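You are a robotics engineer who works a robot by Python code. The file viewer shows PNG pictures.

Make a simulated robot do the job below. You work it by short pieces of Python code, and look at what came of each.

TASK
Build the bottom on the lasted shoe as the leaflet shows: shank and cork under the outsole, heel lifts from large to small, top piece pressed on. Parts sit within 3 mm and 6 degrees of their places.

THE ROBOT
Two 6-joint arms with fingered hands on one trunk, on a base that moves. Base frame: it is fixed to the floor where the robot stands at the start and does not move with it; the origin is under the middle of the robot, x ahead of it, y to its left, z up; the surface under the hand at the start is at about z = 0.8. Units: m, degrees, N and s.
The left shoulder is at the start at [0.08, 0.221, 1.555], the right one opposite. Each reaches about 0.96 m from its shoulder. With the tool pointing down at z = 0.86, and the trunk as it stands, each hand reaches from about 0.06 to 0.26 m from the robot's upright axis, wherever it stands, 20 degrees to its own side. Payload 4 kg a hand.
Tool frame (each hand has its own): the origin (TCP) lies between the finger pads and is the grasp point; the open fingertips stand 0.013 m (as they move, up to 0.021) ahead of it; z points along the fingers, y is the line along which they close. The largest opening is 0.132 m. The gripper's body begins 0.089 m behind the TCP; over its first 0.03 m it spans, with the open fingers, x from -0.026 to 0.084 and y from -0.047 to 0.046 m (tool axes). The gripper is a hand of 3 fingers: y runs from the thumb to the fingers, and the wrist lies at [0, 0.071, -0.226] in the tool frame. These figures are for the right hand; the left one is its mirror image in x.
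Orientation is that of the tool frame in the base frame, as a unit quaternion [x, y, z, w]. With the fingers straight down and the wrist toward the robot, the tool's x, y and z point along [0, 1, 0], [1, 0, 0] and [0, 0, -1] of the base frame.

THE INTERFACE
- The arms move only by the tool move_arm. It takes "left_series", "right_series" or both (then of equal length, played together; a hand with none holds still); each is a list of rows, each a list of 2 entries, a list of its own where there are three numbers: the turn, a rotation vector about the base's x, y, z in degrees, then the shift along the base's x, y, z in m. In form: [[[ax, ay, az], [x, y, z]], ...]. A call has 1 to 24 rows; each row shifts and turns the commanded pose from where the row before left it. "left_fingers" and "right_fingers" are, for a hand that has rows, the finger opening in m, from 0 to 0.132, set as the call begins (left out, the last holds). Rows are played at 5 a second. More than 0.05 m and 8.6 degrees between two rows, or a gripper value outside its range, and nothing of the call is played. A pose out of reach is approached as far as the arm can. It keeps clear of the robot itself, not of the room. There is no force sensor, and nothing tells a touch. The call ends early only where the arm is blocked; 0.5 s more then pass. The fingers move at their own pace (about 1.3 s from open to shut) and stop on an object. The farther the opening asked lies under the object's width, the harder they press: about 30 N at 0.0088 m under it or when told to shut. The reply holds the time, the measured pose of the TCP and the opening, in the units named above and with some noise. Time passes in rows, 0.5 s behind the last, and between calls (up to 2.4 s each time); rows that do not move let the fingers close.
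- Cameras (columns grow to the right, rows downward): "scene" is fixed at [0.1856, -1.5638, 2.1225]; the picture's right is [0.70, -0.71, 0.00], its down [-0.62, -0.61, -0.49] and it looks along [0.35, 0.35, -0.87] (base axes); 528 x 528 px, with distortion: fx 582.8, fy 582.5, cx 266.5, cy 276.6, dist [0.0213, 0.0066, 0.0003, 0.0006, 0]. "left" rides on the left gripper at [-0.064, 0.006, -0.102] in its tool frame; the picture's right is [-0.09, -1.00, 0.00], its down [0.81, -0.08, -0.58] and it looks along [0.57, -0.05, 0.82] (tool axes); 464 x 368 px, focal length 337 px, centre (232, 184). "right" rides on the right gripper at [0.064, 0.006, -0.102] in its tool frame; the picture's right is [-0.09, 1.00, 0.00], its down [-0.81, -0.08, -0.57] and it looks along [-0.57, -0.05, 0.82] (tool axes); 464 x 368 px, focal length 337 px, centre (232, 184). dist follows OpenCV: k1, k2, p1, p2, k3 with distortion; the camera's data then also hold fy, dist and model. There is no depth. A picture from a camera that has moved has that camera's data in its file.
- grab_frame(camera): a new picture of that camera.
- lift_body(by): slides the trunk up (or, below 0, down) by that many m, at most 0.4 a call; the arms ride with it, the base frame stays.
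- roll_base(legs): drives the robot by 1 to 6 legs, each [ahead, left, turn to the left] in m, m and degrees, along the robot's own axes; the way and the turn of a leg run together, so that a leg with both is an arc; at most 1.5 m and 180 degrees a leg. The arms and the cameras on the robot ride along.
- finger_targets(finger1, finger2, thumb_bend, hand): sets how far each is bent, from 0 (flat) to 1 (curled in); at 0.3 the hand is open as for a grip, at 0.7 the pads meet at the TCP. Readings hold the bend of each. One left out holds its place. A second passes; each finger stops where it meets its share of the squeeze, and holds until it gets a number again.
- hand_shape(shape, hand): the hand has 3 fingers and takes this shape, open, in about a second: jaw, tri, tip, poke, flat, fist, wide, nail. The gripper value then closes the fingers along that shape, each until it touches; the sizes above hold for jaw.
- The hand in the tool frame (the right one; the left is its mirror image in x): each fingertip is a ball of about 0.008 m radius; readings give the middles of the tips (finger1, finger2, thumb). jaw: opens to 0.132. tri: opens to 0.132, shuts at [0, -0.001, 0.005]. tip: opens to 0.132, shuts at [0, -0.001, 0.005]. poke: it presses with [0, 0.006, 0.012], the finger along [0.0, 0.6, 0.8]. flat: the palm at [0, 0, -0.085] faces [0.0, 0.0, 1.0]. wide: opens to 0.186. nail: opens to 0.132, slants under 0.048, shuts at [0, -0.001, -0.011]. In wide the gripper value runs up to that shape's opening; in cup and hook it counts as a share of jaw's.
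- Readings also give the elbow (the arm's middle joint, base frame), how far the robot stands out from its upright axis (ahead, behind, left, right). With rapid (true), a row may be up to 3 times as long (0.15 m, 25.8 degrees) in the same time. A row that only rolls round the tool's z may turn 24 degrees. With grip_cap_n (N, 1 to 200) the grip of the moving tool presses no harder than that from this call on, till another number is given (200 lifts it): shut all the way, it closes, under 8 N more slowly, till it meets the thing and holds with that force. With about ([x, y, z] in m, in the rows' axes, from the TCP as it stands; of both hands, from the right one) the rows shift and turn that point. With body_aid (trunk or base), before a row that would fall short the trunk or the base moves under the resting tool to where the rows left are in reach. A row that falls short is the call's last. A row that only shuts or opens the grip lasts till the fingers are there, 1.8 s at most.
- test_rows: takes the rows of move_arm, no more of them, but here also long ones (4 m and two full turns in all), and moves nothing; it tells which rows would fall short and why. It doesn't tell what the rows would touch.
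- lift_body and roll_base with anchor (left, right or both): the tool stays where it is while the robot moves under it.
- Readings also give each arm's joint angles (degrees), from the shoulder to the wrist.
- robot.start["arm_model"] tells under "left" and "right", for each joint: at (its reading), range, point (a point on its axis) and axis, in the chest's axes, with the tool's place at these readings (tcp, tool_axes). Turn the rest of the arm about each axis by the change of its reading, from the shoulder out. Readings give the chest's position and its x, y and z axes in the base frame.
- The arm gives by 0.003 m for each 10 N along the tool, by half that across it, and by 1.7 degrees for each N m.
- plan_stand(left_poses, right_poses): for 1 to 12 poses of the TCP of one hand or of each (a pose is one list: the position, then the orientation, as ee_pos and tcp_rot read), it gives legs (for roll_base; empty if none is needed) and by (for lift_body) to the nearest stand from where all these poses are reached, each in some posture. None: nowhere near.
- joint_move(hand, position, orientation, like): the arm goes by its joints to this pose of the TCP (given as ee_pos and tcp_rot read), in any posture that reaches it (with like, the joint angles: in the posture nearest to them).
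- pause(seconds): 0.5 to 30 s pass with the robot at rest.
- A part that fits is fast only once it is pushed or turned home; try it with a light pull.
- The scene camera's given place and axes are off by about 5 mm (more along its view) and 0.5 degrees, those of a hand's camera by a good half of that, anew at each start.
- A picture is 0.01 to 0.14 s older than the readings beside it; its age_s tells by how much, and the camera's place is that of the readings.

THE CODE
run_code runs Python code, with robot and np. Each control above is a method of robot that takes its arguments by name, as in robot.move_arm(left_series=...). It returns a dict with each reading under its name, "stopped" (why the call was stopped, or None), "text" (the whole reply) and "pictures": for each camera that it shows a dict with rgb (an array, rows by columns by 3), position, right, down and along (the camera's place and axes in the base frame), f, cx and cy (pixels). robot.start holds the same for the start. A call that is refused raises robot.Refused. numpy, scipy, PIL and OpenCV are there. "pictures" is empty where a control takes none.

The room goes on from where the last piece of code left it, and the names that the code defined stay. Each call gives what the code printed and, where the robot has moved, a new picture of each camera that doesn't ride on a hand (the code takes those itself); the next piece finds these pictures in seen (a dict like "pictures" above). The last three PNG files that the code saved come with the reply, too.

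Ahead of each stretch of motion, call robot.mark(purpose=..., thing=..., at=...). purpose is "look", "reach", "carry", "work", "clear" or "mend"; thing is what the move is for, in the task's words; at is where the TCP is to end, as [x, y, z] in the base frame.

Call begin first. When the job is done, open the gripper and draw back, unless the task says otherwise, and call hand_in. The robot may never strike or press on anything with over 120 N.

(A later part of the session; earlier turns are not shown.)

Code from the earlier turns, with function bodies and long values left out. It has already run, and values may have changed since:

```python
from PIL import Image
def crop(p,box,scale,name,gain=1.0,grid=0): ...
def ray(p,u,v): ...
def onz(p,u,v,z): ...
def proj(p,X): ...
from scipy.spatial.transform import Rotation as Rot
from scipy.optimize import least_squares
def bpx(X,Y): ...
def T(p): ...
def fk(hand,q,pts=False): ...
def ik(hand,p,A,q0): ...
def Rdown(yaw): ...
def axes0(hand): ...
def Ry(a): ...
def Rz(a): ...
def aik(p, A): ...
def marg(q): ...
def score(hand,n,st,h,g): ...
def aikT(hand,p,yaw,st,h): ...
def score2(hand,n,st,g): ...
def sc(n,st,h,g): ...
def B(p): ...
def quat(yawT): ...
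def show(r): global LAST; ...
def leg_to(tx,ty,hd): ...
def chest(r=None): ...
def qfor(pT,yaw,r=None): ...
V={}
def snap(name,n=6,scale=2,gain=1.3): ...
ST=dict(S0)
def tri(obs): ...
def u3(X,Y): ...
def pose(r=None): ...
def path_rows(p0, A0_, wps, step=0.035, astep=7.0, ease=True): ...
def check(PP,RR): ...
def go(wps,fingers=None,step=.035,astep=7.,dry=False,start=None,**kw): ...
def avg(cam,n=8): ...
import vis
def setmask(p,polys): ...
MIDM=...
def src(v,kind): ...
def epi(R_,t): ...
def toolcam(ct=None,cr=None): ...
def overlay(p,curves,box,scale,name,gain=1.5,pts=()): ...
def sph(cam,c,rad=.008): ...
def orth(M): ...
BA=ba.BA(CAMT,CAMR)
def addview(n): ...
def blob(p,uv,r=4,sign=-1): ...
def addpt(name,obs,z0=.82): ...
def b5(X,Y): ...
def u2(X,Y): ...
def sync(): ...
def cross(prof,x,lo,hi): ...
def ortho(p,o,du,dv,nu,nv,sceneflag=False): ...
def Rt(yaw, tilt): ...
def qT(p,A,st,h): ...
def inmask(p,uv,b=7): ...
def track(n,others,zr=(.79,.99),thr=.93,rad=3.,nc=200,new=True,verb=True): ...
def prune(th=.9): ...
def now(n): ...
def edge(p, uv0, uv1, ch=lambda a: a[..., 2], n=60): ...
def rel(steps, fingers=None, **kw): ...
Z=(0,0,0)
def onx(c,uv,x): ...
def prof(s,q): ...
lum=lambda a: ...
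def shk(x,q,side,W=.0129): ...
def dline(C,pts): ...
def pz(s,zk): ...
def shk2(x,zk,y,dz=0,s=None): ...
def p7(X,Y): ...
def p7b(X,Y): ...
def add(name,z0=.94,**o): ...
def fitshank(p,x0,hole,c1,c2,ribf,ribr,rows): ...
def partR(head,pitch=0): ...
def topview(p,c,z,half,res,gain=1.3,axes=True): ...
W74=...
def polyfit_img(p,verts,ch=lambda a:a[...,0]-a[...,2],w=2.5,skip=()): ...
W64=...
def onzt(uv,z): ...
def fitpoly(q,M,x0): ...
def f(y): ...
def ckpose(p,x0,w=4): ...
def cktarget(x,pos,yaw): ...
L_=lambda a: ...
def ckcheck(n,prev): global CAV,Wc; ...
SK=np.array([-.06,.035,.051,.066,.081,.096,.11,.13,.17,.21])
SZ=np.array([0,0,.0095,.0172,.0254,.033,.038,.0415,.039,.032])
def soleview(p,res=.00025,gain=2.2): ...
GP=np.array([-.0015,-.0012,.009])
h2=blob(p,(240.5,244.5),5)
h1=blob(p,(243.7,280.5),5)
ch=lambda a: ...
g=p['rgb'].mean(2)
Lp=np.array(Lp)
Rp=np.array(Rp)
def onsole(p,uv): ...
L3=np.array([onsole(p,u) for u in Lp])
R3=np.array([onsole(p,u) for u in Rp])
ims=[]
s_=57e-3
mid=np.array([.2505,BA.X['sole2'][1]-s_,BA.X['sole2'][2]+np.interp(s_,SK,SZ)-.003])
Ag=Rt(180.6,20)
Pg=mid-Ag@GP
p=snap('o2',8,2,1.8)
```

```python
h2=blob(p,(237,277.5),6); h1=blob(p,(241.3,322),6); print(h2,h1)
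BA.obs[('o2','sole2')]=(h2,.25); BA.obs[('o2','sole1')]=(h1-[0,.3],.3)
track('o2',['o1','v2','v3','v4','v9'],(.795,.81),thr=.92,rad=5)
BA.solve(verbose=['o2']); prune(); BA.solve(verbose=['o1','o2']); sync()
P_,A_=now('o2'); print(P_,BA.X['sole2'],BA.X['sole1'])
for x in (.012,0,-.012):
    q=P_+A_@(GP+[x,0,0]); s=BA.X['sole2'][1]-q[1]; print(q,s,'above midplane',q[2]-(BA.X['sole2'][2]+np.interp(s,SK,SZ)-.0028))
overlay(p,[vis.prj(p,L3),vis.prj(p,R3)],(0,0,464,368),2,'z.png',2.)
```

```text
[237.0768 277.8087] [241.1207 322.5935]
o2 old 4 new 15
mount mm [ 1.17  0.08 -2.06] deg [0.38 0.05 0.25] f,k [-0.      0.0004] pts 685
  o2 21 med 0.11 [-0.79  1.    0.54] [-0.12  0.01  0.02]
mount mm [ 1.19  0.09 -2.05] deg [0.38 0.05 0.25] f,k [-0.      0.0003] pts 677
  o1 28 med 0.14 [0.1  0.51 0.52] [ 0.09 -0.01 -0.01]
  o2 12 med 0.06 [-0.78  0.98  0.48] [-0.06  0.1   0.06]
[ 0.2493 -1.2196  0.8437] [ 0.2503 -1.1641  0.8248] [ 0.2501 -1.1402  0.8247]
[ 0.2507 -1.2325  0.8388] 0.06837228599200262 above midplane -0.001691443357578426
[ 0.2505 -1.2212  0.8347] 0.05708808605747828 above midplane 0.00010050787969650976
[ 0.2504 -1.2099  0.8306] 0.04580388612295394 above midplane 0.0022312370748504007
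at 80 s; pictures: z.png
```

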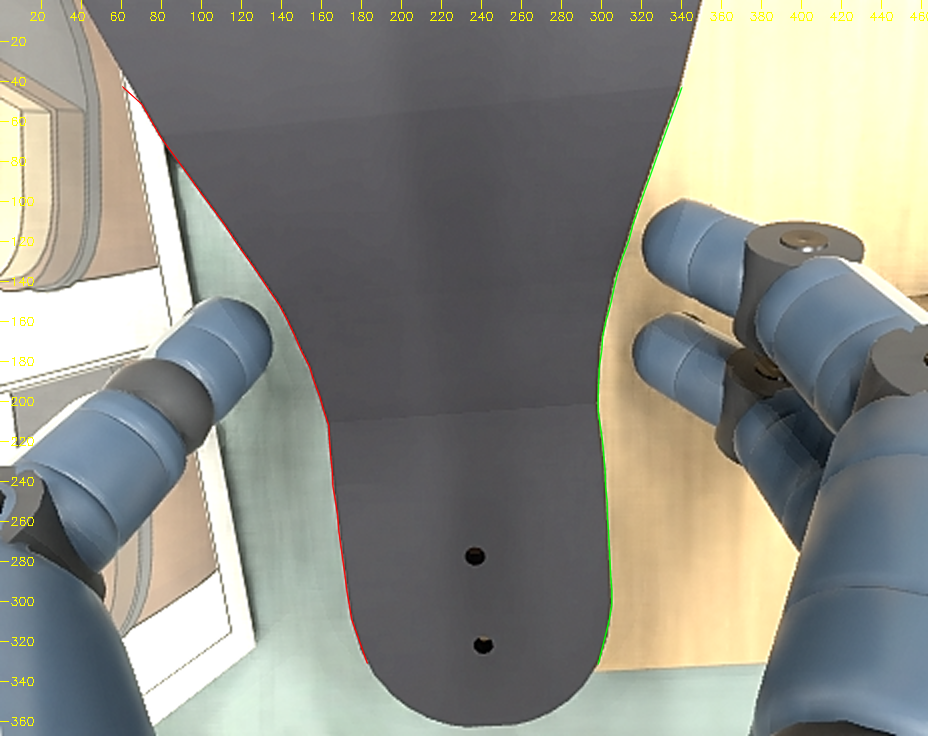

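```python
r=rel([Z,Z,Z],fingers=.052,grip_cap_n=12)
print({k:v for k,v in r.items() if 'right' in k and ('tip' in k or 'bend' in k or 'finger' in k)})
p=snap('o3',8,2,1.8)
addview('o3'); setmask(p,W64+W74+MIDM[:0]+[[(0,0),(95,0),(150,290),(55,350),(0,368)]])
print(blob(p,(237,277.5),7),blob(p,(241.3,322),7))
overlay(p,[vis.prj(V['o2'],L3),vis.prj(V['o2'],R3)],(0,0,464,368),2,'o3.png',2.)
```

```text
t 82.2 stopped None | base T [-0.3973 -0.8894] 25.0 | tcp T [ 0.2501 -1.2202  0.8435] yaw 180.69 z [ 0.0015 -0.3372 -0.9414] | w 0.0565 | q [37.4, 9.5, 0.0, 64.0, -12.1, -30.4, 167.5] chest 1.5555
{'right_bend': [0.52, 0.53, 0.53], 'right_fingertips': [[0.0123, 0.0383, 0.0052], [-0.0121, 0.035, 0.0044], [-0.0001, -0.0376, 0.004]]}
[238.5588 276.7064] [242.9498 321.4314]
at 82 s; pictures: scene, o3.png
```

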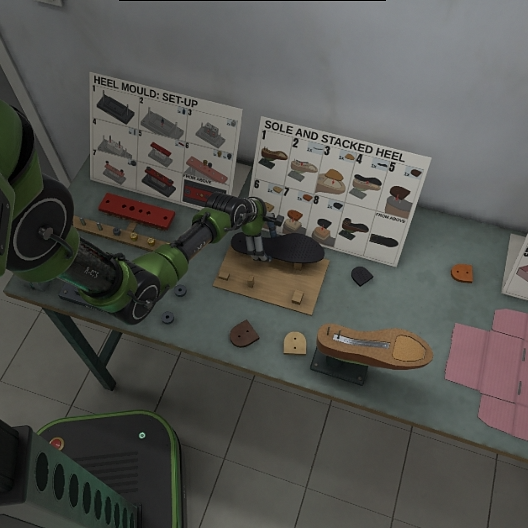

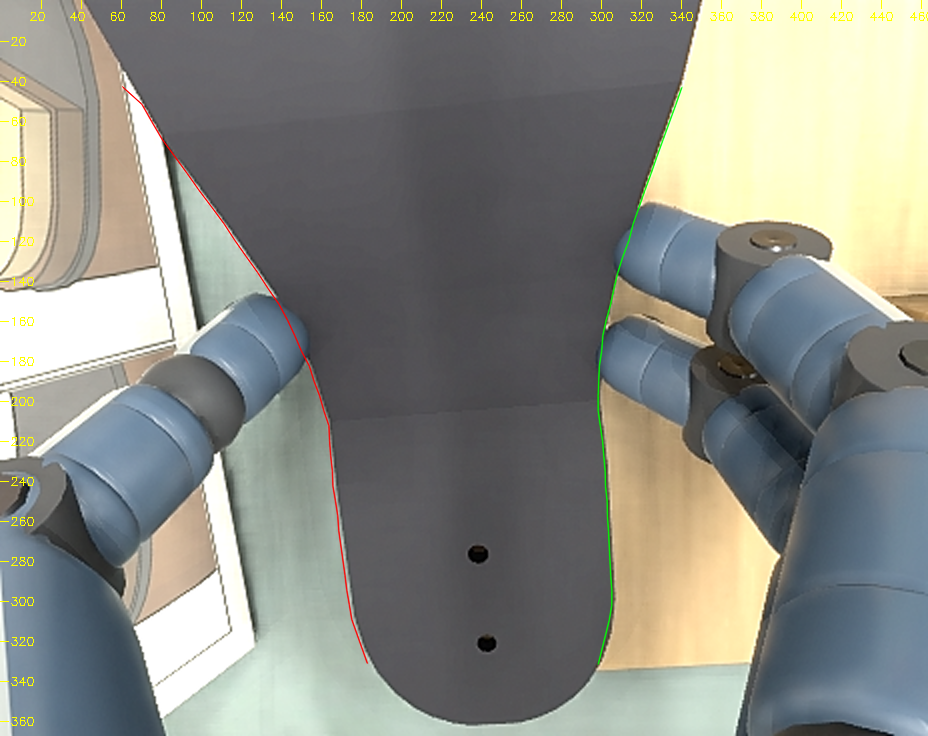

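```python
off=BA.X['pinF']-BA.X['sole2']
robot.mark(purpose='carry',thing='outsole',at=B([Pg[0]+off[0],Pg[1]+off[1],.958]).tolist())
r=rel([(0,0,.004),(0,0,.01),(-.002,0,.014),(-.002,0,.008),Z])
p=snap('o4',8,2,1.8)
print(r['right_fingertips'])
print(blob(p,(238.5,276.7),7),blob(p,(243,321.4),7))
overlay(p,[vis.prj(V['o2'],L3),vis.prj(V['o2'],R3)],(0,0,464,368),2,'o4.png',2.)
```

```text
t 83.5 stopped None | base T [-0.3973 -0.8894] 25.0 | tcp T [ 0.2438 -1.2207  0.8812] yaw 180.69 z [ 0.0015 -0.3372 -0.9414] | w 0.0565 | q [37.7, 6.6, 0.0, 74.0, -9.6, -37.4, 164.5] chest 1.5555
[[0.0123, 0.0383, 0.0052], [-0.0121, 0.035, 0.0044], [-0.0001, -0.0376, 0.004]]
[238.4856 279.1583] [242.8277 324.0343]
at 84 s; pictures: scene, o4.png
```

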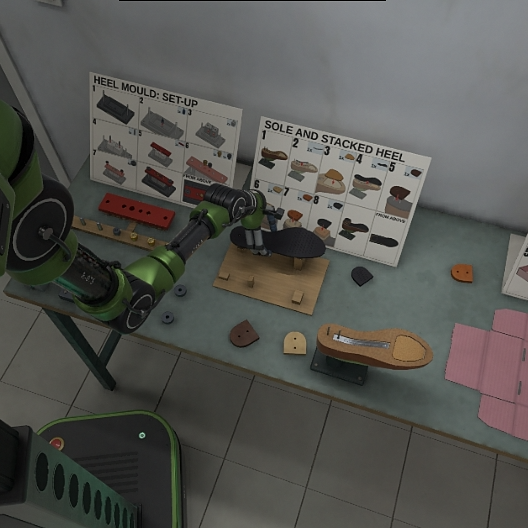

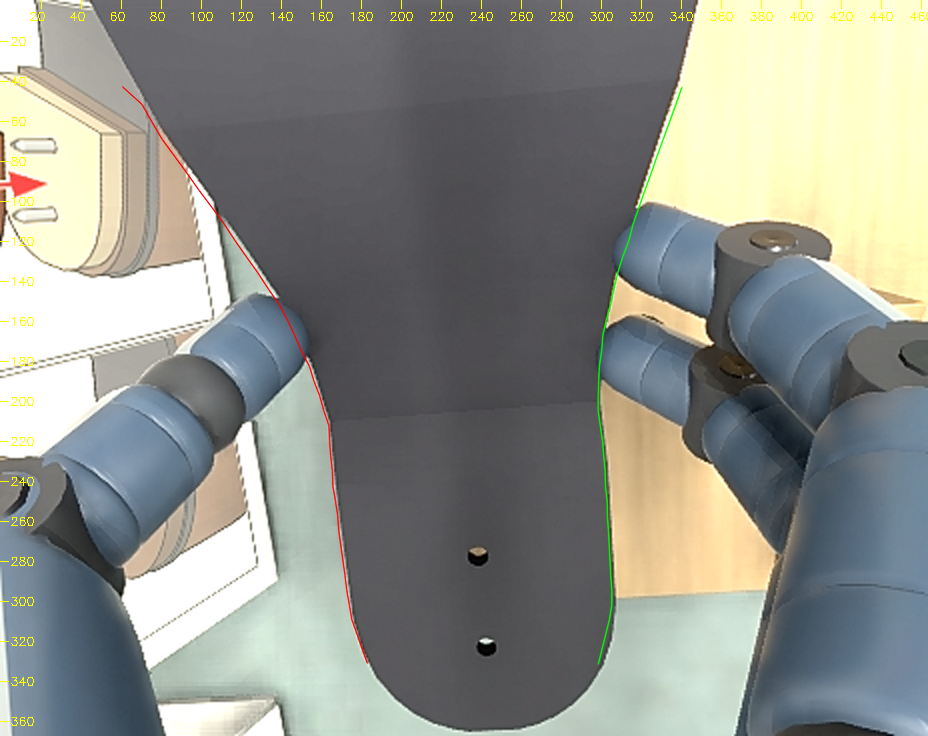

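```python
Ap=Rt(180.5,21)
r=go([((.19,-1.30,.965),Rt(180.6,20.3)),((.105,-1.46,1.011),Ap),((.058,-1.517,1.014),Ap)],step=.035)
show(robot.pause(seconds=.5))
p=snap('o5',10,2,1.6)
print(r['right_fingertips'])
addview('o5')
print(vis.prj(p,np.array([BA.X['pinF'],BA.X['pinR'],BA.X['pinFb'],BA.X['pinRb']])))
```

```text
13 rows; margins [7, 10, 15, 20, 25, 30, 35, 40, 41, 36, 32, 28, 24, 22]
t 87.2 stopped None | base T [-0.3973 -0.8894] 25.0 | tcp T [ 0.0584 -1.5181  1.0132] yaw 180.4 z [ 0.0051 -0.3659 -0.9306] | w 0.0516 | q [85.3, 8.8, 0.0, 93.2, 27.6, -66.4, 108.2] chest 1.5537
t 87.7 stopped None | base T [-0.3973 -0.8894] 25.0 | tcp T [ 0.0584 -1.5178  1.0133] yaw 180.4 z [ 0.0051 -0.3659 -0.9306] | w 0.0516 | q [85.3, 8.7, 0.0, 93.2, 27.6, -66.4, 108.3] chest 1.5537
[[0.0121, 0.0342, 0.0055], [-0.0121, 0.0347, 0.0048], [0.0, -0.0352, 0.0039]]
[[326.3656 262.7422]
 [327.4718 305.5934]
 [309.0358 229.5581]
 [311.3767 266.6409]]
at 88 s; pictures: scene, o5.png
```

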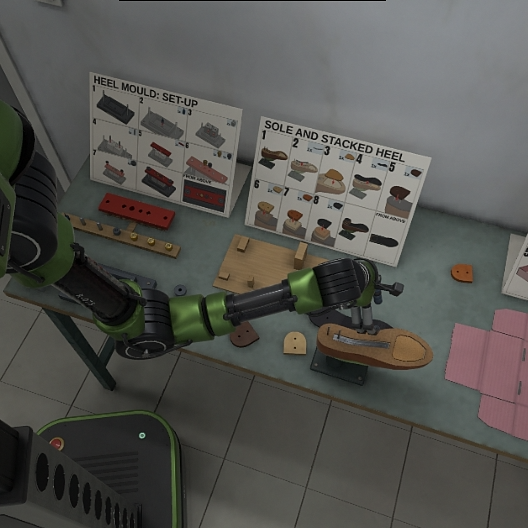

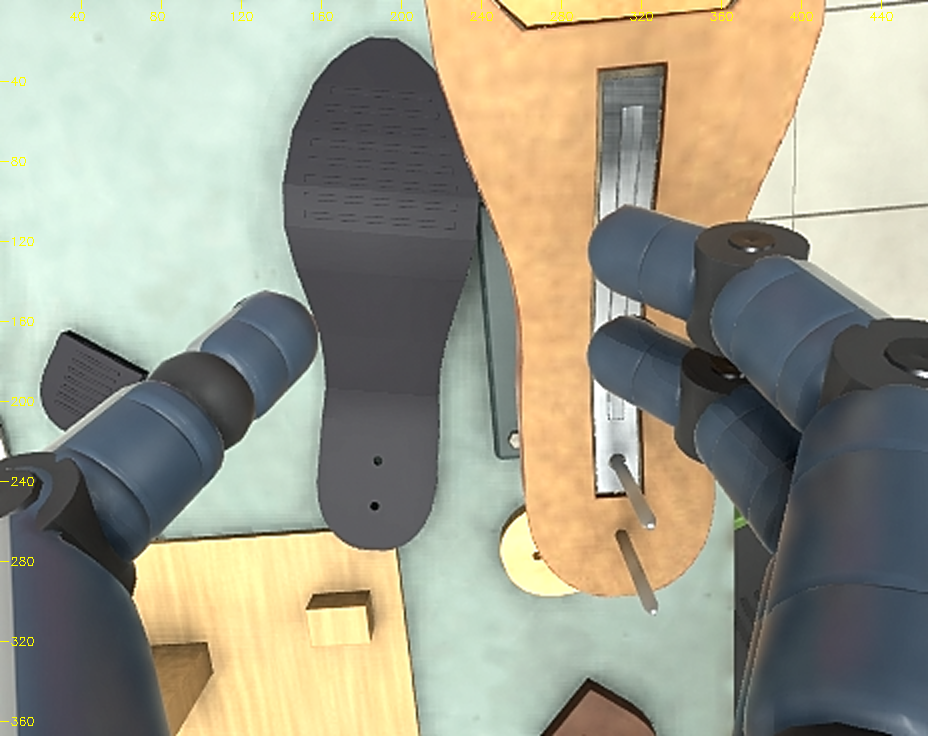

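```python
tc=toolcam(*BA.mount()); print(tc['position'])
def ballcurve(c,cam,r=.008):
    d=c-cam['position']; L=np.linalg.norm(d); d=d/L; a=np.cross(d,[0,1,0]); a/=np.linalg.norm(a); b=np.cross(d,a)
    t=np.linspace(0,2*np.pi,60)[:,None]; s=r/L
    return vis.prj(cam,cam['position']+d*np.sqrt(1-s*s)+s*(a*np.cos(t)+b*np.sin(t)))
ims=[]
for n in ['o5','o1']:
    tips=np.array(V[n]['r']['right_fingertips']); print(n,tips)
    row=[]
    for box in [(70,130,170,215),(285,90,385,215)]:
        overlay(V[n],[ballcurve(t,tc) for t in tips],box,7,'z.png',1.6); im=np.array(Image.open('z.png')); row.append(np.pad(im,((0,875-im.shape[0]),(0,0),(0,0))))
    Image.fromarray(np.hstack(row)).save(f'z{n}.png')
for n in V:
    if 'r' in V[n] and 'right_fingertips' in V[n]['r']: print(n,V[n]['r']['right_grip_width'],V[n]['r']['right_fingertips'])
```

```text
[ 0.0658  0.0071 -0.104 ]
o5 [[ 0.0121  0.0342  0.0055]
 [-0.0121  0.0347  0.0048]
 [ 0.     -0.0352  0.0039]]
o1 [[ 0.0114  0.0469  0.0054]
 [-0.0116  0.0464  0.0047]
 [ 0.0006 -0.0482  0.0034]]
v1 0.132 [[0.0118, 0.074, 0.0054], [-0.0115, 0.0727, 0.0048], [0.0, -0.0746, 0.0038]]
v2 0.0451 [[0.0119, 0.0296, 0.0041], [-0.0119, 0.031, 0.0047], [-0.0003, -0.0313, 0.004]]
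v0 0.132 [[0.0118, 0.074, 0.0054], [-0.0119, 0.0728, 0.0052], [0.0, -0.0746, 0.0038]]
v3 0.0451 [[0.0119, 0.0296, 0.0041], [-0.0119, 0.031, 0.0047], [-0.0003, -0.0313, 0.004]]
v4 0.0318 [[0.0122, 0.0251, 0.0061], [-0.0121, 0.025, 0.0063], [-0.0001, -0.0251, 0.0036]]
v5 0.0318 [[0.0122, 0.0251, 0.0061], [-0.0121, 0.025, 0.0063], [-0.0001, -0.0251, 0.0036]]
v6 0.0 [[0.0125, 0.0041, 0.0046], [-0.0122, 0.0041, 0.0049], [-0.0001, -0.0077, 0.0037]]
v7 0.0102 [[0.0123, -0.008, -0.001], [-0.0117, -0.0083, -0.0007], [0.0002, -0.0294, 0.005]]
v8 0.0035 [[0.0123, -0.008, -0.001], [-0.0117, -0.0083, -0.0007], [0.0004, -0.022, 0.0045]]
v9 0.0248 [[0.0126, 0.0199, 0.0053], [-0.0115, 0.0202, 0.0054], [-0.0005, -0.0213, 0.0043]]
v10 0.023 [[0.0122, 0.0192, -0.0111], [-0.0123, 0.0191, -0.0109], [-0.0006, -0.0199, -0.012]]
v11 0.0238 [[0.0122, 0.0192, -0.0111], [-0.0118, 0.0199, -0.011], [-0.0003, -0.0216, -0.012]]
v12 0.0047 [[0.0119, 0.009, -0.0107], [-0.0123, 0.0083, -0.0107], [0.0004, -0.0119, -0.0126]]
v13 0.0036 [[0.0119, 0.009, -0.0107], [-0.0118, 0.0088, -0.0115], [0.0, -0.0121, -0.0121]]
s1 0.0035 [[0.0119, 0.009, -0.0107], [-0.0118, 0.0088, -0.0115], [0.0, -0.0121, -0.0121]]
s2 0.0039 [[0.0119, 0.009, -0.0107], [-0.0118, 0.009, -0.0098], [-0.0001, -0.0113, -0.0131]]
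s3 0.0039 [[0.0119, 0.009, -0.0107], [-0.0118, 0.009, -0.0098], [-0.0001, -0.0113, -0.0131]]
s4 0.0031 [[0.0119, 0.009, -0.0107], [-0.0118, 0.009, -0.0098], [-0.0004, -0.012, -0.0123]]
s5 0.003 [[0.0119, 0.009, -0.0107], [-0.0118, 0.009, -0.0098], [-0.0004, -0.012, -0.0123]]
s6 0.003 [[0.0114, 0.0085, -0.0103], [-0.0118, 0.009, -0.0098], [-0.0004, -0.012, -0.0123]]
s7 0.0244 [[0.0124, 0.0203, -0.01], [-0.0121, 0.0203, -0.01], [-0.0001, -0.0222, -0.012]]
c1 0.0739 [[0.0118, 0.0447, 0.0055], [-0.0115, 0.0453, 0.0048], [0.0001, -0.0458, 0.0037]]
c2 0.0633 [[0.0115, 0.0389, 0.0047], [-0.0119, 0.0399, 0.0047], [-0.0006, -0.0408, 0.0044]]
c3 0.0241 [[0.0117, 0.0277, 0.0067], [-0.0116, 0.0144, 0.0055], [0.0, -0.0221, 0.0042]]
c4 0.0643 [[0.0127, 0.0403, 0.0061], [-0.0122, 0.0408, 0.005], [0.0005, -0.0403, 0.0035]]
c5 0.0643 [[0.0127, 0.0403, 0.0061], [-0.0122, 0.0408, 0.005], [0.0005, -0.0403, 0.0035]]
c6 0.0511 [[0.0124, 0.0331, 0.0054], [-0.0117, 0.0356, 0.0063], [0.0004, -0.0344, 0.0052]]
c7 0.0512 [[0.012, 0.0339, 0.0056], [-0.0117, 0.0356, 0.0063], [0.0004, -0.0344, 0.0052]]
c8 0.0515 [[0.0119, 0.0326, 0.0044], [-0.0121, 0.0352, 0.0046], [-0.0005, -0.033, 0.0047]]
c9 0.0515 [[0.0119, 0.0326, 0.0044], [-0.0121, 0.0352, 0.0046], [-0.0005, -0.033, 0.0047]]
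c10 0.0515 [[0.0119, 0.0326, 0.0044], [-0.0121, 0.0352, 0.0046], [-0.0005, -0.033, 0.0047]]
c11 0.0515 [[0.0119, 0.0326, 0.0044], [-0.0121, 0.0352, 0.0046], [-0.0005, -0.033, 0.0047]]
c12 0.0515 [[0.0119, 0.0326, 0.0044], [-0.0121, 0.0352, 0.0046], [-0.0005, -0.033, 0.0047]]
c13 0.0515 [[0.0119, 0.0326, 0.0044], [-0.0117, 0.0359, 0.0049], [-0.0005, -0.033, 0.0047]]
c14 0.0515 [[0.0119, 0.0326, 0.0044], [-0.0117, 0.0359, 0.0049], [-0.0005, -0.033, 0.0047]]
c15 0.0646 [[0.0128, 0.0401, 0.0043], [-0.0113, 0.041, 0.0053], [-0.0002, -0.0421, 0.0043]]
c16 0.0646 [[0.0128, 0.0401, 0.0043], [-0.0113, 0.041, 0.0053], [-0.0002, -0.0421, 0.0043]]
c17 0.0646 [[0.0128, 0.0401, 0.0043], [-0.0113, 0.041, 0.0053], [-0.0002, -0.0421, 0.0043]]
o1 0.0769 [[0.0114, 0.0469, 0.0054], [-0.0116, 0.0464, 0.0047], [0.0006, -0.0482, 0.0034]]
o2 0.0699 [[0.0123, 0.043, 0.0045], [-0.0116, 0.0422, 0.0043], [0.0004, -0.0438, 0.0042]]
o3 0.0565 [[0.0123, 0.0383, 0.0052], [-0.0121, 0.035, 0.0044], [-0.0001, -0.0376, 0.004]]
o4 0.0565 [[0.0123, 0.0383, 0.0052], [-0.0121, 0.035, 0.0044], [-0.0001, -0.0376, 0.004]]
o5 0.0516 [[0.0121, 0.0342, 0.0055], [-0.0121, 0.0347, 0.0048], [0.0, -0.0352, 0.0039]]
at 88 s; pictures: zo5.png, z.png, zo1.png
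```

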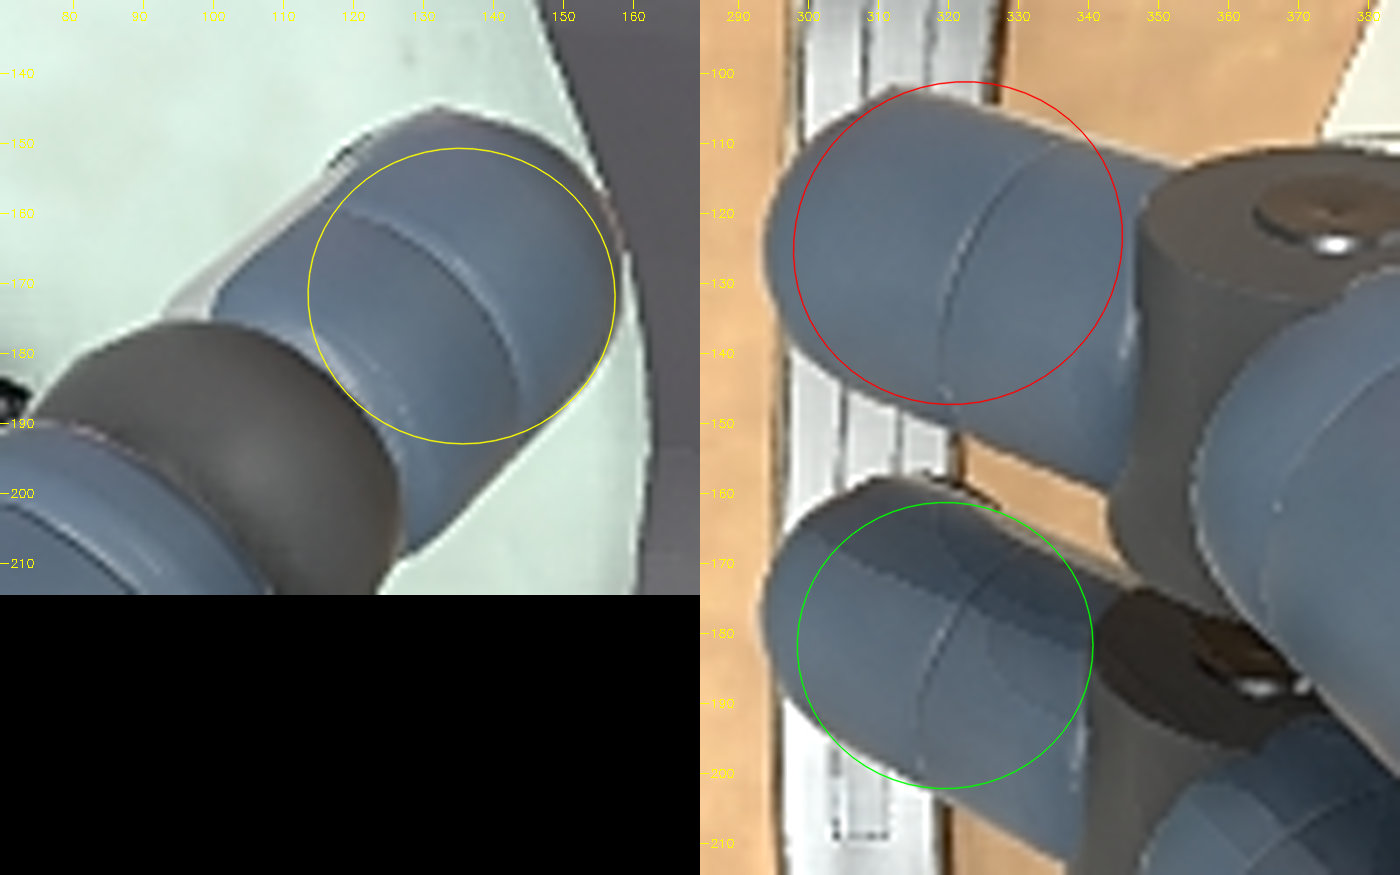

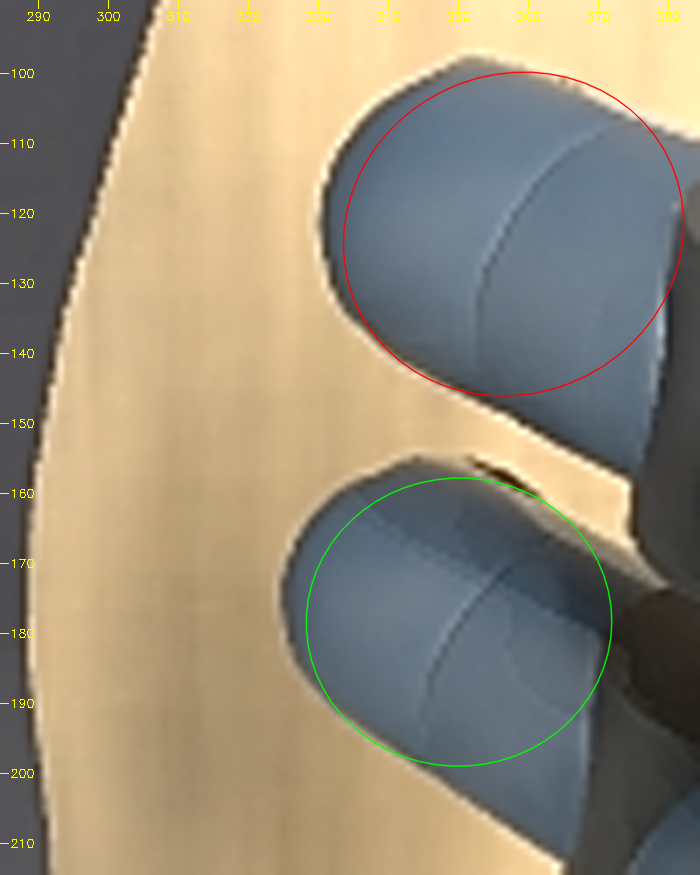

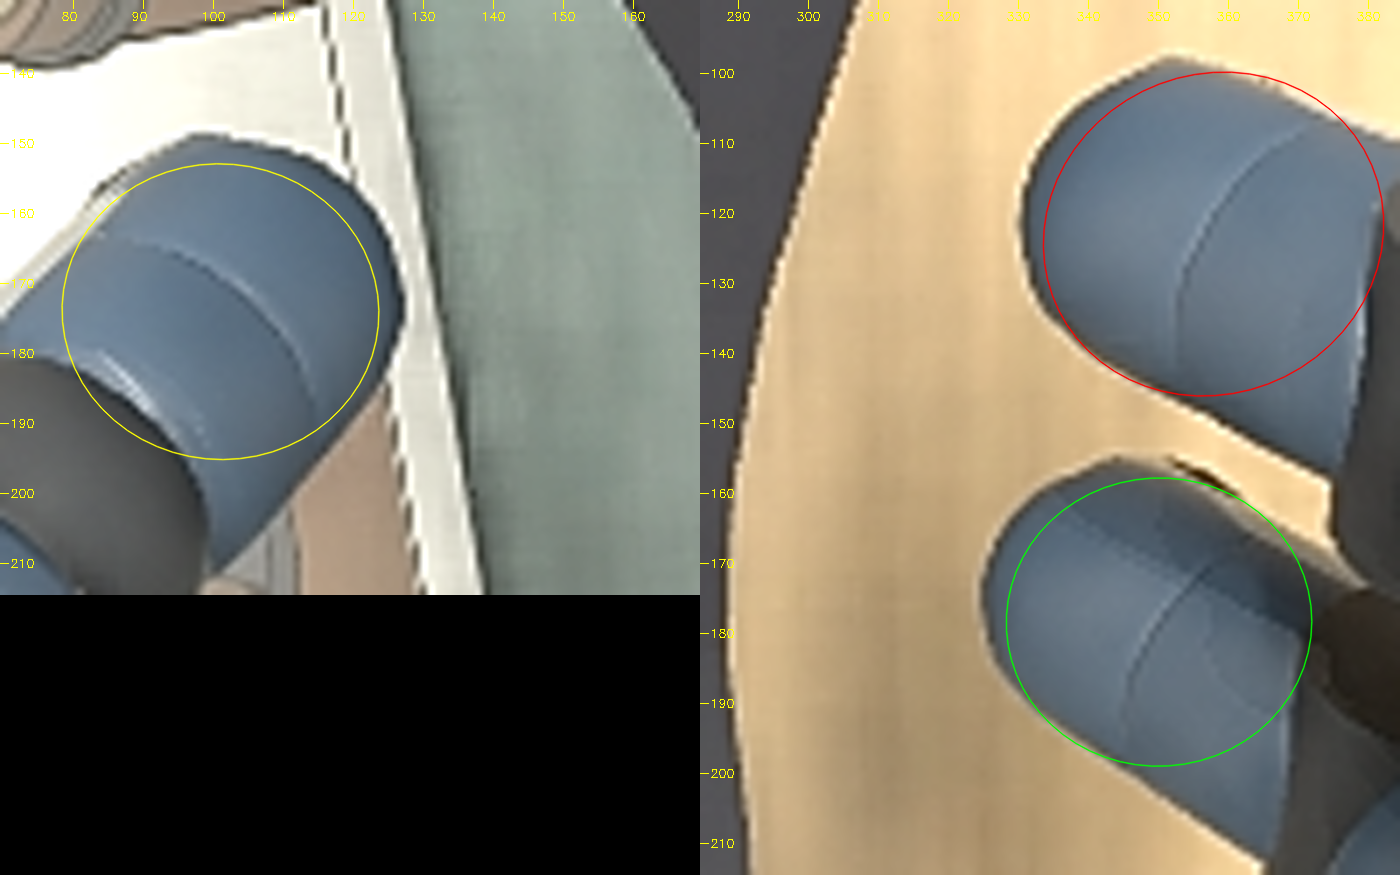

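```python
def tipedge(n,i):
    p=V[n]; t=np.array(p['r']['right_fingertips'][i]); cu=ballcurve(t,tc); c=cu.mean(0)
    sg=1 if i==2 else -1
    pts=[]
    chs=[lambda a:a[...,0],lambda a:a[...,0]-a[...,2]]
    for ang in np.radians(np.arange(-35,36,5)):
        d=np.array([sg*np.cos(ang),np.sin(ang)]); rad=np.linalg.norm(cu-c,axis=1).mean()
        pts.append(edge(p,c+d*(rad-2),c+d*(rad+9),chs[0],80))
    pts=np.array(pts); d=vis.rays(tc,pts); tt=d[:,1]/d[:,2]
    a=np.arange(len(tt)); co=np.polyfit(a,tt,2); e=tt-np.polyval(co,a); k=abs(e)<max(.001,2.5*np.median(abs(e))); co=np.polyfit(a[k],tt[k],2)
    f=np.polyval(co,np.linspace(0,14,100)); return (f.max() if i==2 else f.min()),np.std(e)*337
D=[]
for n in ['v4','v9','v2','v3','o5','c2','c4','c15','c17','o2','c1','o1','v1']:
    try:
        o=[tipedge(n,i) for i in range(3)]; tips=np.array(V[n]['r']['right_fingertips']); w=V[n]['r']['right_grip_width']
        print(n,w,np.round(o,3).tolist()); D.append([w]+[x[0] for x in o]+list(tips[:,1])+[x[1] for x in o])
    except Exception as e: print(n,e)
D=np.array(D)
for i in (0,1):
    k=(D[:,7+i]<1)&(D[:,9]<1)
    for nm,W_ in (('w',D[:,0]),('tips',D[:,4+i]-D[:,6]-.016)):
        r_=.008; cor=r_*(np.sqrt(1+D[:,1+i]**2)+np.sqrt(1+D[:,3]**2)-2)
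        co=np.polyfit((D[:,1+i]-D[:,3])[k],(W_-cor)[k],1); print(i,nm,k.sum(),'depth',co[0],'z_tool',co[0]+tc['position'][2],'offs',co[1],((W_-cor)-np.polyval(co,D[:,1+i]-D[:,3]))[k].round(4))
```

```text
v4 0.0318 [[0.078, 0.106], [0.078, 0.128], [-0.219, 0.121]]
v9 0.0248 [[0.036, 0.081], [0.034, 0.201], [-0.184, 0.149]]
v2 0.0451 [[0.127, 0.101], [0.127, 0.226], [-0.272, 0.182]]
v3 0.0451 [[0.127, 0.092], [0.127, 0.253], [-0.272, 0.17]]
o5 0.0516 [[0.16, 0.471], [0.162, 0.869], [-0.304, 1.558]]
c2 0.0633 [[0.212, 2.651], [0.217, 0.968], [-0.36, 0.32]]
c4 0.0643 [[0.215, 1.959], [0.225, 0.815], [-0.362, 0.202]]
c15 0.0646 [[0.219, 0.451], [0.222, 1.631], [-0.367, 0.159]]
c17 0.0646 [[0.218, 0.113], [0.224, 1.016], [-0.367, 0.165]]
o2 0.0699 [[0.245, 0.098], [0.24, 0.252], [-0.388, 0.14]]
c1 0.0739 [[0.257, 0.085], [0.261, 0.245], [-0.407, 0.239]]
o1 0.0769 [[0.276, 0.136], [0.272, 0.269], [-0.42, 0.769]]
v1 0.132 [[0.511, 0.225], [0.512, 0.379], [-0.657, 0.31]]
0 w 10 depth 0.11047894655450122 z_tool 0.00643237509041851 offs -0.00032586306425498146 [-0.0009  0.0006  0.001   0.001  -0.0006 -0.0005 -0.0006 -0.0001 -0.0007  0.0007]
0 tips 10 depth 0.11067342424994682 z_tool 0.006626852785864112 offs 0.0005542545304045091 [ 0.0005  0.0001 -0.0002 -0.0002  0.      0.0001 -0.0007 -0.0005  0.0005  0.0002]
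1 w 10 depth 0.11036566523403321 z_tool 0.006319093769950504 offs -0.00026289848420212833 [-0.001   0.0008  0.0009  0.0009 -0.0008 -0.0009  0.     -0.0005 -0.0002  0.0007]
1 tips 10 depth 0.1083672537118483 z_tool 0.004320682247765592 offs 0.0018534134599541992 [-0.0002 -0.0002  0.0008  0.0008 -0.0003 -0.001  -0.0007 -0.0001  0.0008  0.0002]
at 88 s; pictures: none, as the robot has not moved
```

```python
p=V['o5']; setmask(p,MIDM+[[(135,15),(245,15),(245,120),(225,280),(150,280),(135,120)]])
add_=lambda n,q,uv,s=.3: BA.obs.__setitem__((n,q),(np.array(uv,float),s))
overlay(p,[],(290,215,350,320),8,'z.png',1.2,vis.prj(p,np.array([BA.X['pinF'],BA.X['pinR'],BA.X['pinFb'],BA.X['pinRb']])))
track('o5',['c17','c15','s7','s3','s2','c10','c11','s1'],(.795,.99),thr=.92,rad=4)
BA.solve(verbose=['o5']); prune(); BA.solve(verbose=['o5']); sync()
print(vis.prj(p,np.array([BA.X['pinF'],BA.X['pinR']])))
s=avg('scene',10); S2=dict(ST); S2['rgb']=s['rgb']
crop(S2,(280,270,450,400),6,'scene.png',2.,20)
overlay(p,[],(130,10,260,285),4,'z2.png',2.)
```

```text
o5 old 66 new 59
mount mm [ 1.15  0.08 -2.1 ] deg [0.38 0.06 0.25] f,k [0.     0.0001] pts 736
  o5 125 med 0.16 [-0.7   0.05 -0.11] [ 0.    0.09 -0.08]
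mount mm [ 1.15  0.08 -2.1 ] deg [0.38 0.06 0.25] f,k [0.     0.0002] pts 733
  o5 111 med 0.16 [-0.71  0.05 -0.12] [ 0.    0.08 -0.09]
[[324.9495 262.6438]
 [326.1671 305.5027]]
at 88 s; pictures: z.png, scene.png, z2.png
```

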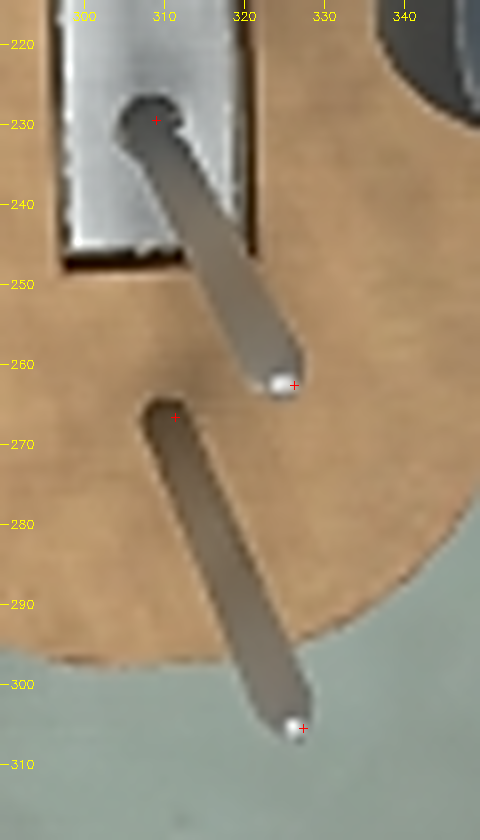

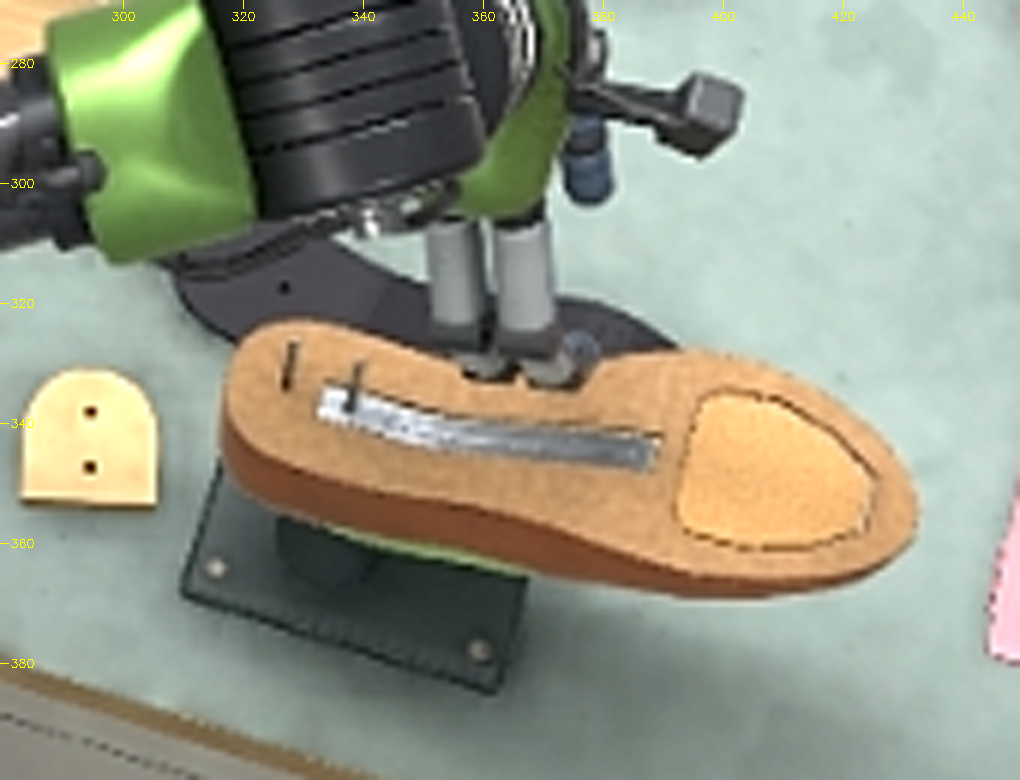

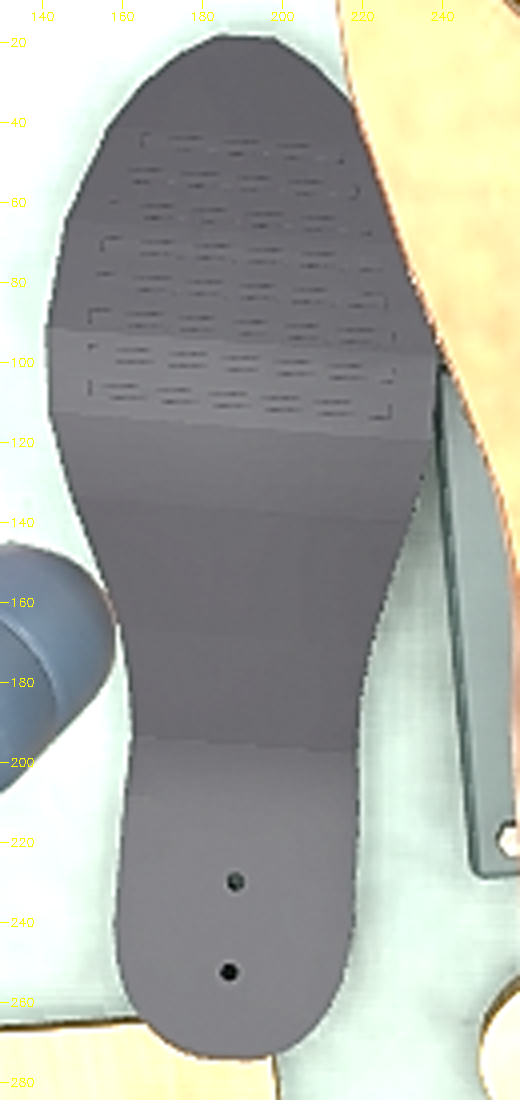

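```python
# sole model in its own frame (origin: front hole top, axes as it lay on the blocks)
O=BA.X['sole2'].copy(); H1=BA.X['sole1']-O; H1[2]=0
ML=L3[2:]-O; MR=R3-O
ML=ML[ML[:,1]<.02]; MR=MR[MR[:,1]<.02]
def dens(C,n=4): t=np.arange(len(C)); tt=np.linspace(0,len(C)-1,len(C)*n); return np.stack([np.interp(tt,t,C[:,i]) for i in range(3)],1)
cL=onsole(V['o2'],(163.5,210.5))-O; cR=onsole(V['o2'],(298.5,201))-O; print(cL,cR)
g=p['rgb'].mean(2); eL=[];eR=[]
for v in range(140,252,4):
    c=190
    a=c-8
    while g[v,a]<90: a-=1
    b=c+8
    while g[v,b]<90: b+=1
    if not 152<v<178: eL.append(edge(p,(a-3,v),(a+4,v),ch))
    eR.append(edge(p,(b-4,v),(b+3,v),ch))
eL=np.array(eL);eR=np.array(eR)
hA=blob(p,(188.2,229.8),3.5); hB=blob(p,(186.6,252.4),3.5); print(hA,hB)
def sres(x,zt=.8015):
    Rr=Rot.from_rotvec(x[3:]).as_matrix(); W=lambda M: M@Rr.T+x[:3]
    r=[(vis.prj(p,W(np.zeros(3)))-hA)*2,(vis.prj(p,W(H1))-hB)*2,dline(vis.prj(p,W(ML)),eL)*.5,dline(vis.prj(p,W(MR)),eR)*.3]
    r.append(vis.prj(p,W(cL))-[162.5,193.7]); r.append(vis.prj(p,W(cR))-[218.7,197.5])
    r.append([(W(cL-[0,0,.005])[2]-zt)/.001,(W(cR-[0,0,.005])[2]-zt)/.001])
    return np.concatenate(r)
sol=least_squares(sres,[.11,-1.39,.812,.17,0,-.1],loss='soft_l1',f_scale=.5,x_scale=[.001]*3+[.02]*3); xs=sol.x
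print(xs[:3],Rot.from_rotvec(xs[3:]).as_euler('ZXY',degrees=True),np.median(abs(sol.fun)))
Rs=Rot.from_rotvec(xs[3:]).as_matrix(); W=lambda M: M@Rs.T+xs[:3]
print(proj(S2,W(np.zeros(3))),proj(S2,W(H1)))
print(np.c_[W(ML)[::2][:12],W(MR)[::2][:12]].round(4))
overlay(p,[vis.prj(p,W(ML)),vis.prj(p,W(MR))],(130,10,260,285),4,'z2.png',2.,[vis.prj(p,W(np.zeros(3))),vis.prj(p,W(H1))])
# shoe outline on the far side, stand plate
for uv,z in [((249,229),.8015),((252,229),.807),((240,101),.8015),((261,268),.9356),((260,225),.9356),((259,165),.95),((250,120),.962),((239,95),.972),((220,40),.976),((213,0),.976)]: print(uv,onz(p,*uv,z).round(4))
```

```text
[ 0.0297 -0.0351  0.    ] [-0.0291 -0.0354  0.0002]
[188.382  230.1632] [186.832  252.5601]
[ 0.1162 -1.4186  0.8076] [-11.8356   1.562   -2.0966] 0.24076343354286514
[[326.8691 317.4082]] [[318.3366 312.9135]]
[[ 0.1357 -1.5211  0.8392  0.0587 -1.5033  0.8356]
 [ 0.1354 -1.5159  0.8368  0.0609 -1.4991  0.8334]
 [ 0.1348 -1.5103  0.8342  0.0633 -1.4946  0.8312]
 [ 0.1341 -1.5043  0.8313  0.0658 -1.4898  0.8287]
 [ 0.1338 -1.4982  0.8282  0.0683 -1.4848  0.826 ]
 [ 0.1334 -1.4916  0.8249  0.0708 -1.4794  0.8231]
 [ 0.1333 -1.4847  0.8216  0.0732 -1.4736  0.8201]
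 [ 0.1341 -1.4777  0.8182  0.0756 -1.4674  0.817 ]
 [ 0.1354 -1.4702  0.8142  0.0776 -1.4607  0.8135]
 [ 0.1373 -1.4623  0.8097  0.0794 -1.4533  0.8092]
 [ 0.1392 -1.4549  0.8078  0.0808 -1.4454  0.8056]
 [ 0.141  -1.4479  0.808   0.0815 -1.4384  0.8057]]
(249, 229) [ 0.0539 -1.4132  0.8015]
(252, 229) [ 0.0508 -1.4151  0.807 ]
(240, 101) [ 0.0532 -1.5434  0.8015]
(261, 268) [ 0.0469 -1.4377  0.9356]
(260, 225) [ 0.0457 -1.4669  0.9356]
(259, 165) [ 0.0443 -1.5073  0.95  ]
(250, 120) [ 0.0478 -1.5326  0.962 ]
(239, 95) [ 0.0522 -1.5449  0.972 ]
(220, 40) [ 0.0586 -1.5687  0.976 ]
(213, 0) [ 0.0601 -1.5848  0.976 ]
at 88 s; pictures: z2.png
```

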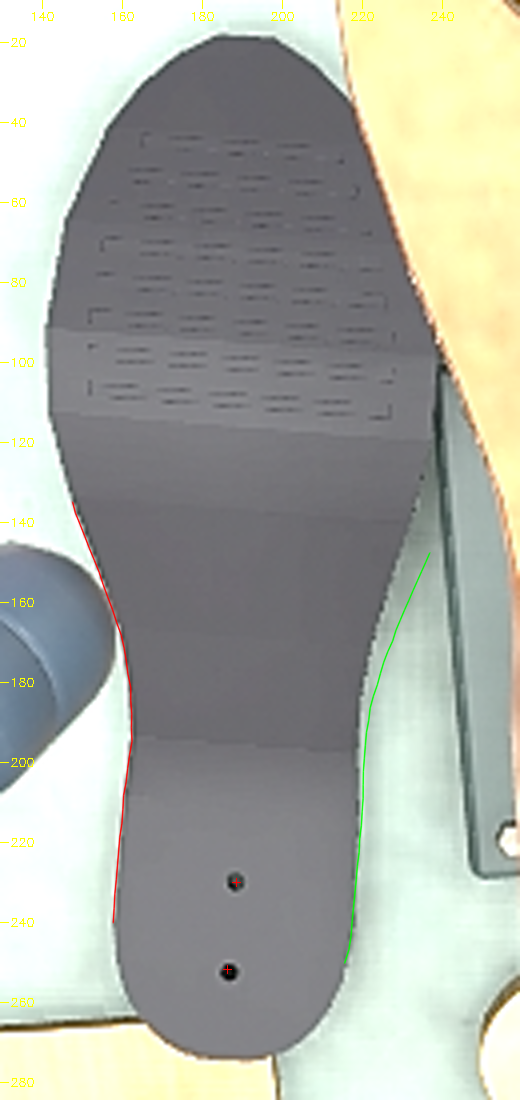

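```python
print(g[150,185:245].round(0)); 
eL=[];eR=[]
for v in range(142,252,4):
    a=180
    while g[v,a]<125: a-=1
    b=196
    while g[v,b]<125: b+=1
    if not 152<v<178: eL.append(edge(p,(a-3,v),(a+4,v),ch))
    eR.append(edge(p,(b-4,v),(b+3,v),ch))
eL=np.array(eL);eR=np.array(eR); print(eL[:,0].round(1),eR[:,0].round(1))
c2L=onsole(V['o2'],(80,67))-O; c2R=onsole(V['o2'],(340,43))-O; print(c2L,c2R)
tz=[BA.X[q][2] for (v,q) in BA.obs if v=='o5' and BA.X[q][2]<.81]; print(np.round(sorted(tz),4))
def sres(x,zt=.8005):
    Rr=Rot.from_rotvec(x[3:]).as_matrix(); W=lambda M: M@Rr.T+x[:3]
    r=[(vis.prj(p,W(np.zeros(3)))-hA)*2,(vis.prj(p,W(H1))-hB)*2,dline(vis.prj(p,W(ML)),eL)*.5,dline(vis.prj(p,W(MR)),eR)*.5]
    r.append(vis.prj(p,W(cL))-[162.5,193.7]); r.append(vis.prj(p,W(cR))-[218.7,197.5])
    r.append(vis.prj(p,W(c2L))-[147.5,135]); r.append(vis.prj(p,W(c2R))-[234.5,140])
    r.append([(W(cL-[0,0,.005])[2]-zt)/.002,(W(cR-[0,0,.005])[2]-zt)/.002])
    return np.concatenate(r)
sol=least_squares(sres,[.116,-1.418,.812,.17,0,-.2],loss='soft_l1',f_scale=.5,x_scale=[.001]*3+[.02]*3); xs=sol.x
print(xs[:3],Rot.from_rotvec(xs[3:]).as_euler('ZXY',degrees=True),np.median(abs(sol.fun)),sol.fun.round(1))
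Rs=Rot.from_rotvec(xs[3:]).as_matrix(); W=lambda M: M@Rs.T+xs[:3]
print(proj(S2,W(np.zeros(3))),proj(S2,W(H1)))
print(np.c_[W(ML)[::2][:12],W(MR)[::2][:12]].round(4))
overlay(p,[vis.prj(p,W(ML)),vis.prj(p,W(MR))],(130,10,260,285),4,'z2.png',2.,vis.prj(p,W(np.array([np.zeros(3),H1,cL,cR,c2L,c2R]))))
```

```text
[48. 48. 49. 48. 48. 48. 48. 48. 48. 48. 47. 48. 47. 48. 48. 48. 48. 47. 48. 47. 47. 47. 46. 47. 47. 47. 46. 47. 47. 46. 46. 46. 46. 46. 46. 45. 45. 45. 44.
 44. 45. 44. 44. 40. 73. 71. 67. 69. 69. 70. 72. 73. 74. 77. 77. 84. 33. 44. 48. 89.]
[150.4 151.7 153.4  86.5 161.5 161.7 161.  157.2 161.6 156.3 160.6 155.2 155.2 155.5 155.1 154.5 146.6 151.  153.8 151.1 149.  149.2] [297.6 257.6 258.5 294.5 297.4 260.4 260.5 260.6 261.1 261.2 260.8 459.2 268.7 260.5 260.6 260.5 260.6 258.5 296.2 255.4 255.6 261.6 247.4 261.6 261.7 262.1
 262.5 229.2]
[ 0.0407 -0.0935  0.0318] [-0.0376 -0.0939  0.0319]
[0.7878 0.7946 0.7961 0.7964 0.7964 0.7965 0.7966 0.7968 0.7974 0.7975 0.7975 0.7976 0.7976 0.7976 0.7977 0.7979 0.7981 0.7981 0.7981 0.7997 0.7998 0.8005
 0.8021 0.8028 0.803  0.8035 0.8035 0.8037 0.8038 0.8042 0.8043 0.8043 0.8065 0.8079 0.8081]
[ 0.1003 -1.4421  0.8742] [-20.5217 -18.0583  -6.9006] 2.8837844359908615 [  6.8   3.1  -0.1  -0.2   0.1  -0.1  -0.2 -36.4  -0.5  -0.2  -0.4  -1.7   0.9  -1.2   1.4  -1.   -0.6  -0.    0.1   0.1  -3.3  -0.9   0.7  -0.3  -1.1  -0.7
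  -0.9 -12.7 -10.9   2.5   5.   -5.7  -4.2  -2.7  -1.    0.6   2.   69.1   7.6   6.3   7.7   8.9  10.3  10.6  25.6  10.3  10.9  14.3   8.1  15.4  15.9  16.8
  17.5   2.1  -0.8  -3.8  18.3   7.7  -0.1   0.1  41.2  23.7  41.7  38.4]
[[337.03   313.9653]] [[328.9309 309.9108]]
[[ 0.1073 -1.5293  0.9394  0.0333 -1.5034  0.9292]
 [ 0.1076 -1.5252  0.9353  0.036  -1.5005  0.9257]
 [ 0.1077 -1.5208  0.931   0.0388 -1.4974  0.9221]
 [ 0.1076 -1.5161  0.9263  0.0418 -1.4941  0.9182]
 [ 0.108  -1.5114  0.9212  0.0448 -1.4907  0.9139]
 [ 0.1084 -1.5064  0.9158  0.0479 -1.4871  0.9093]
 [ 0.1091 -1.5011  0.9103  0.0509 -1.4831  0.9045]
 [ 0.1107 -1.4959  0.9047  0.054  -1.4787  0.8995]
 [ 0.1128 -1.4905  0.8984  0.0567 -1.4739  0.8939]
 [ 0.1156 -1.485   0.8914  0.0593 -1.4687  0.8874]
 [ 0.1183 -1.4789  0.8871  0.0616 -1.4629  0.8813]
 [ 0.121  -1.4726  0.885   0.0633 -1.4564  0.879 ]]
at 88 s; pictures: z2.png
```

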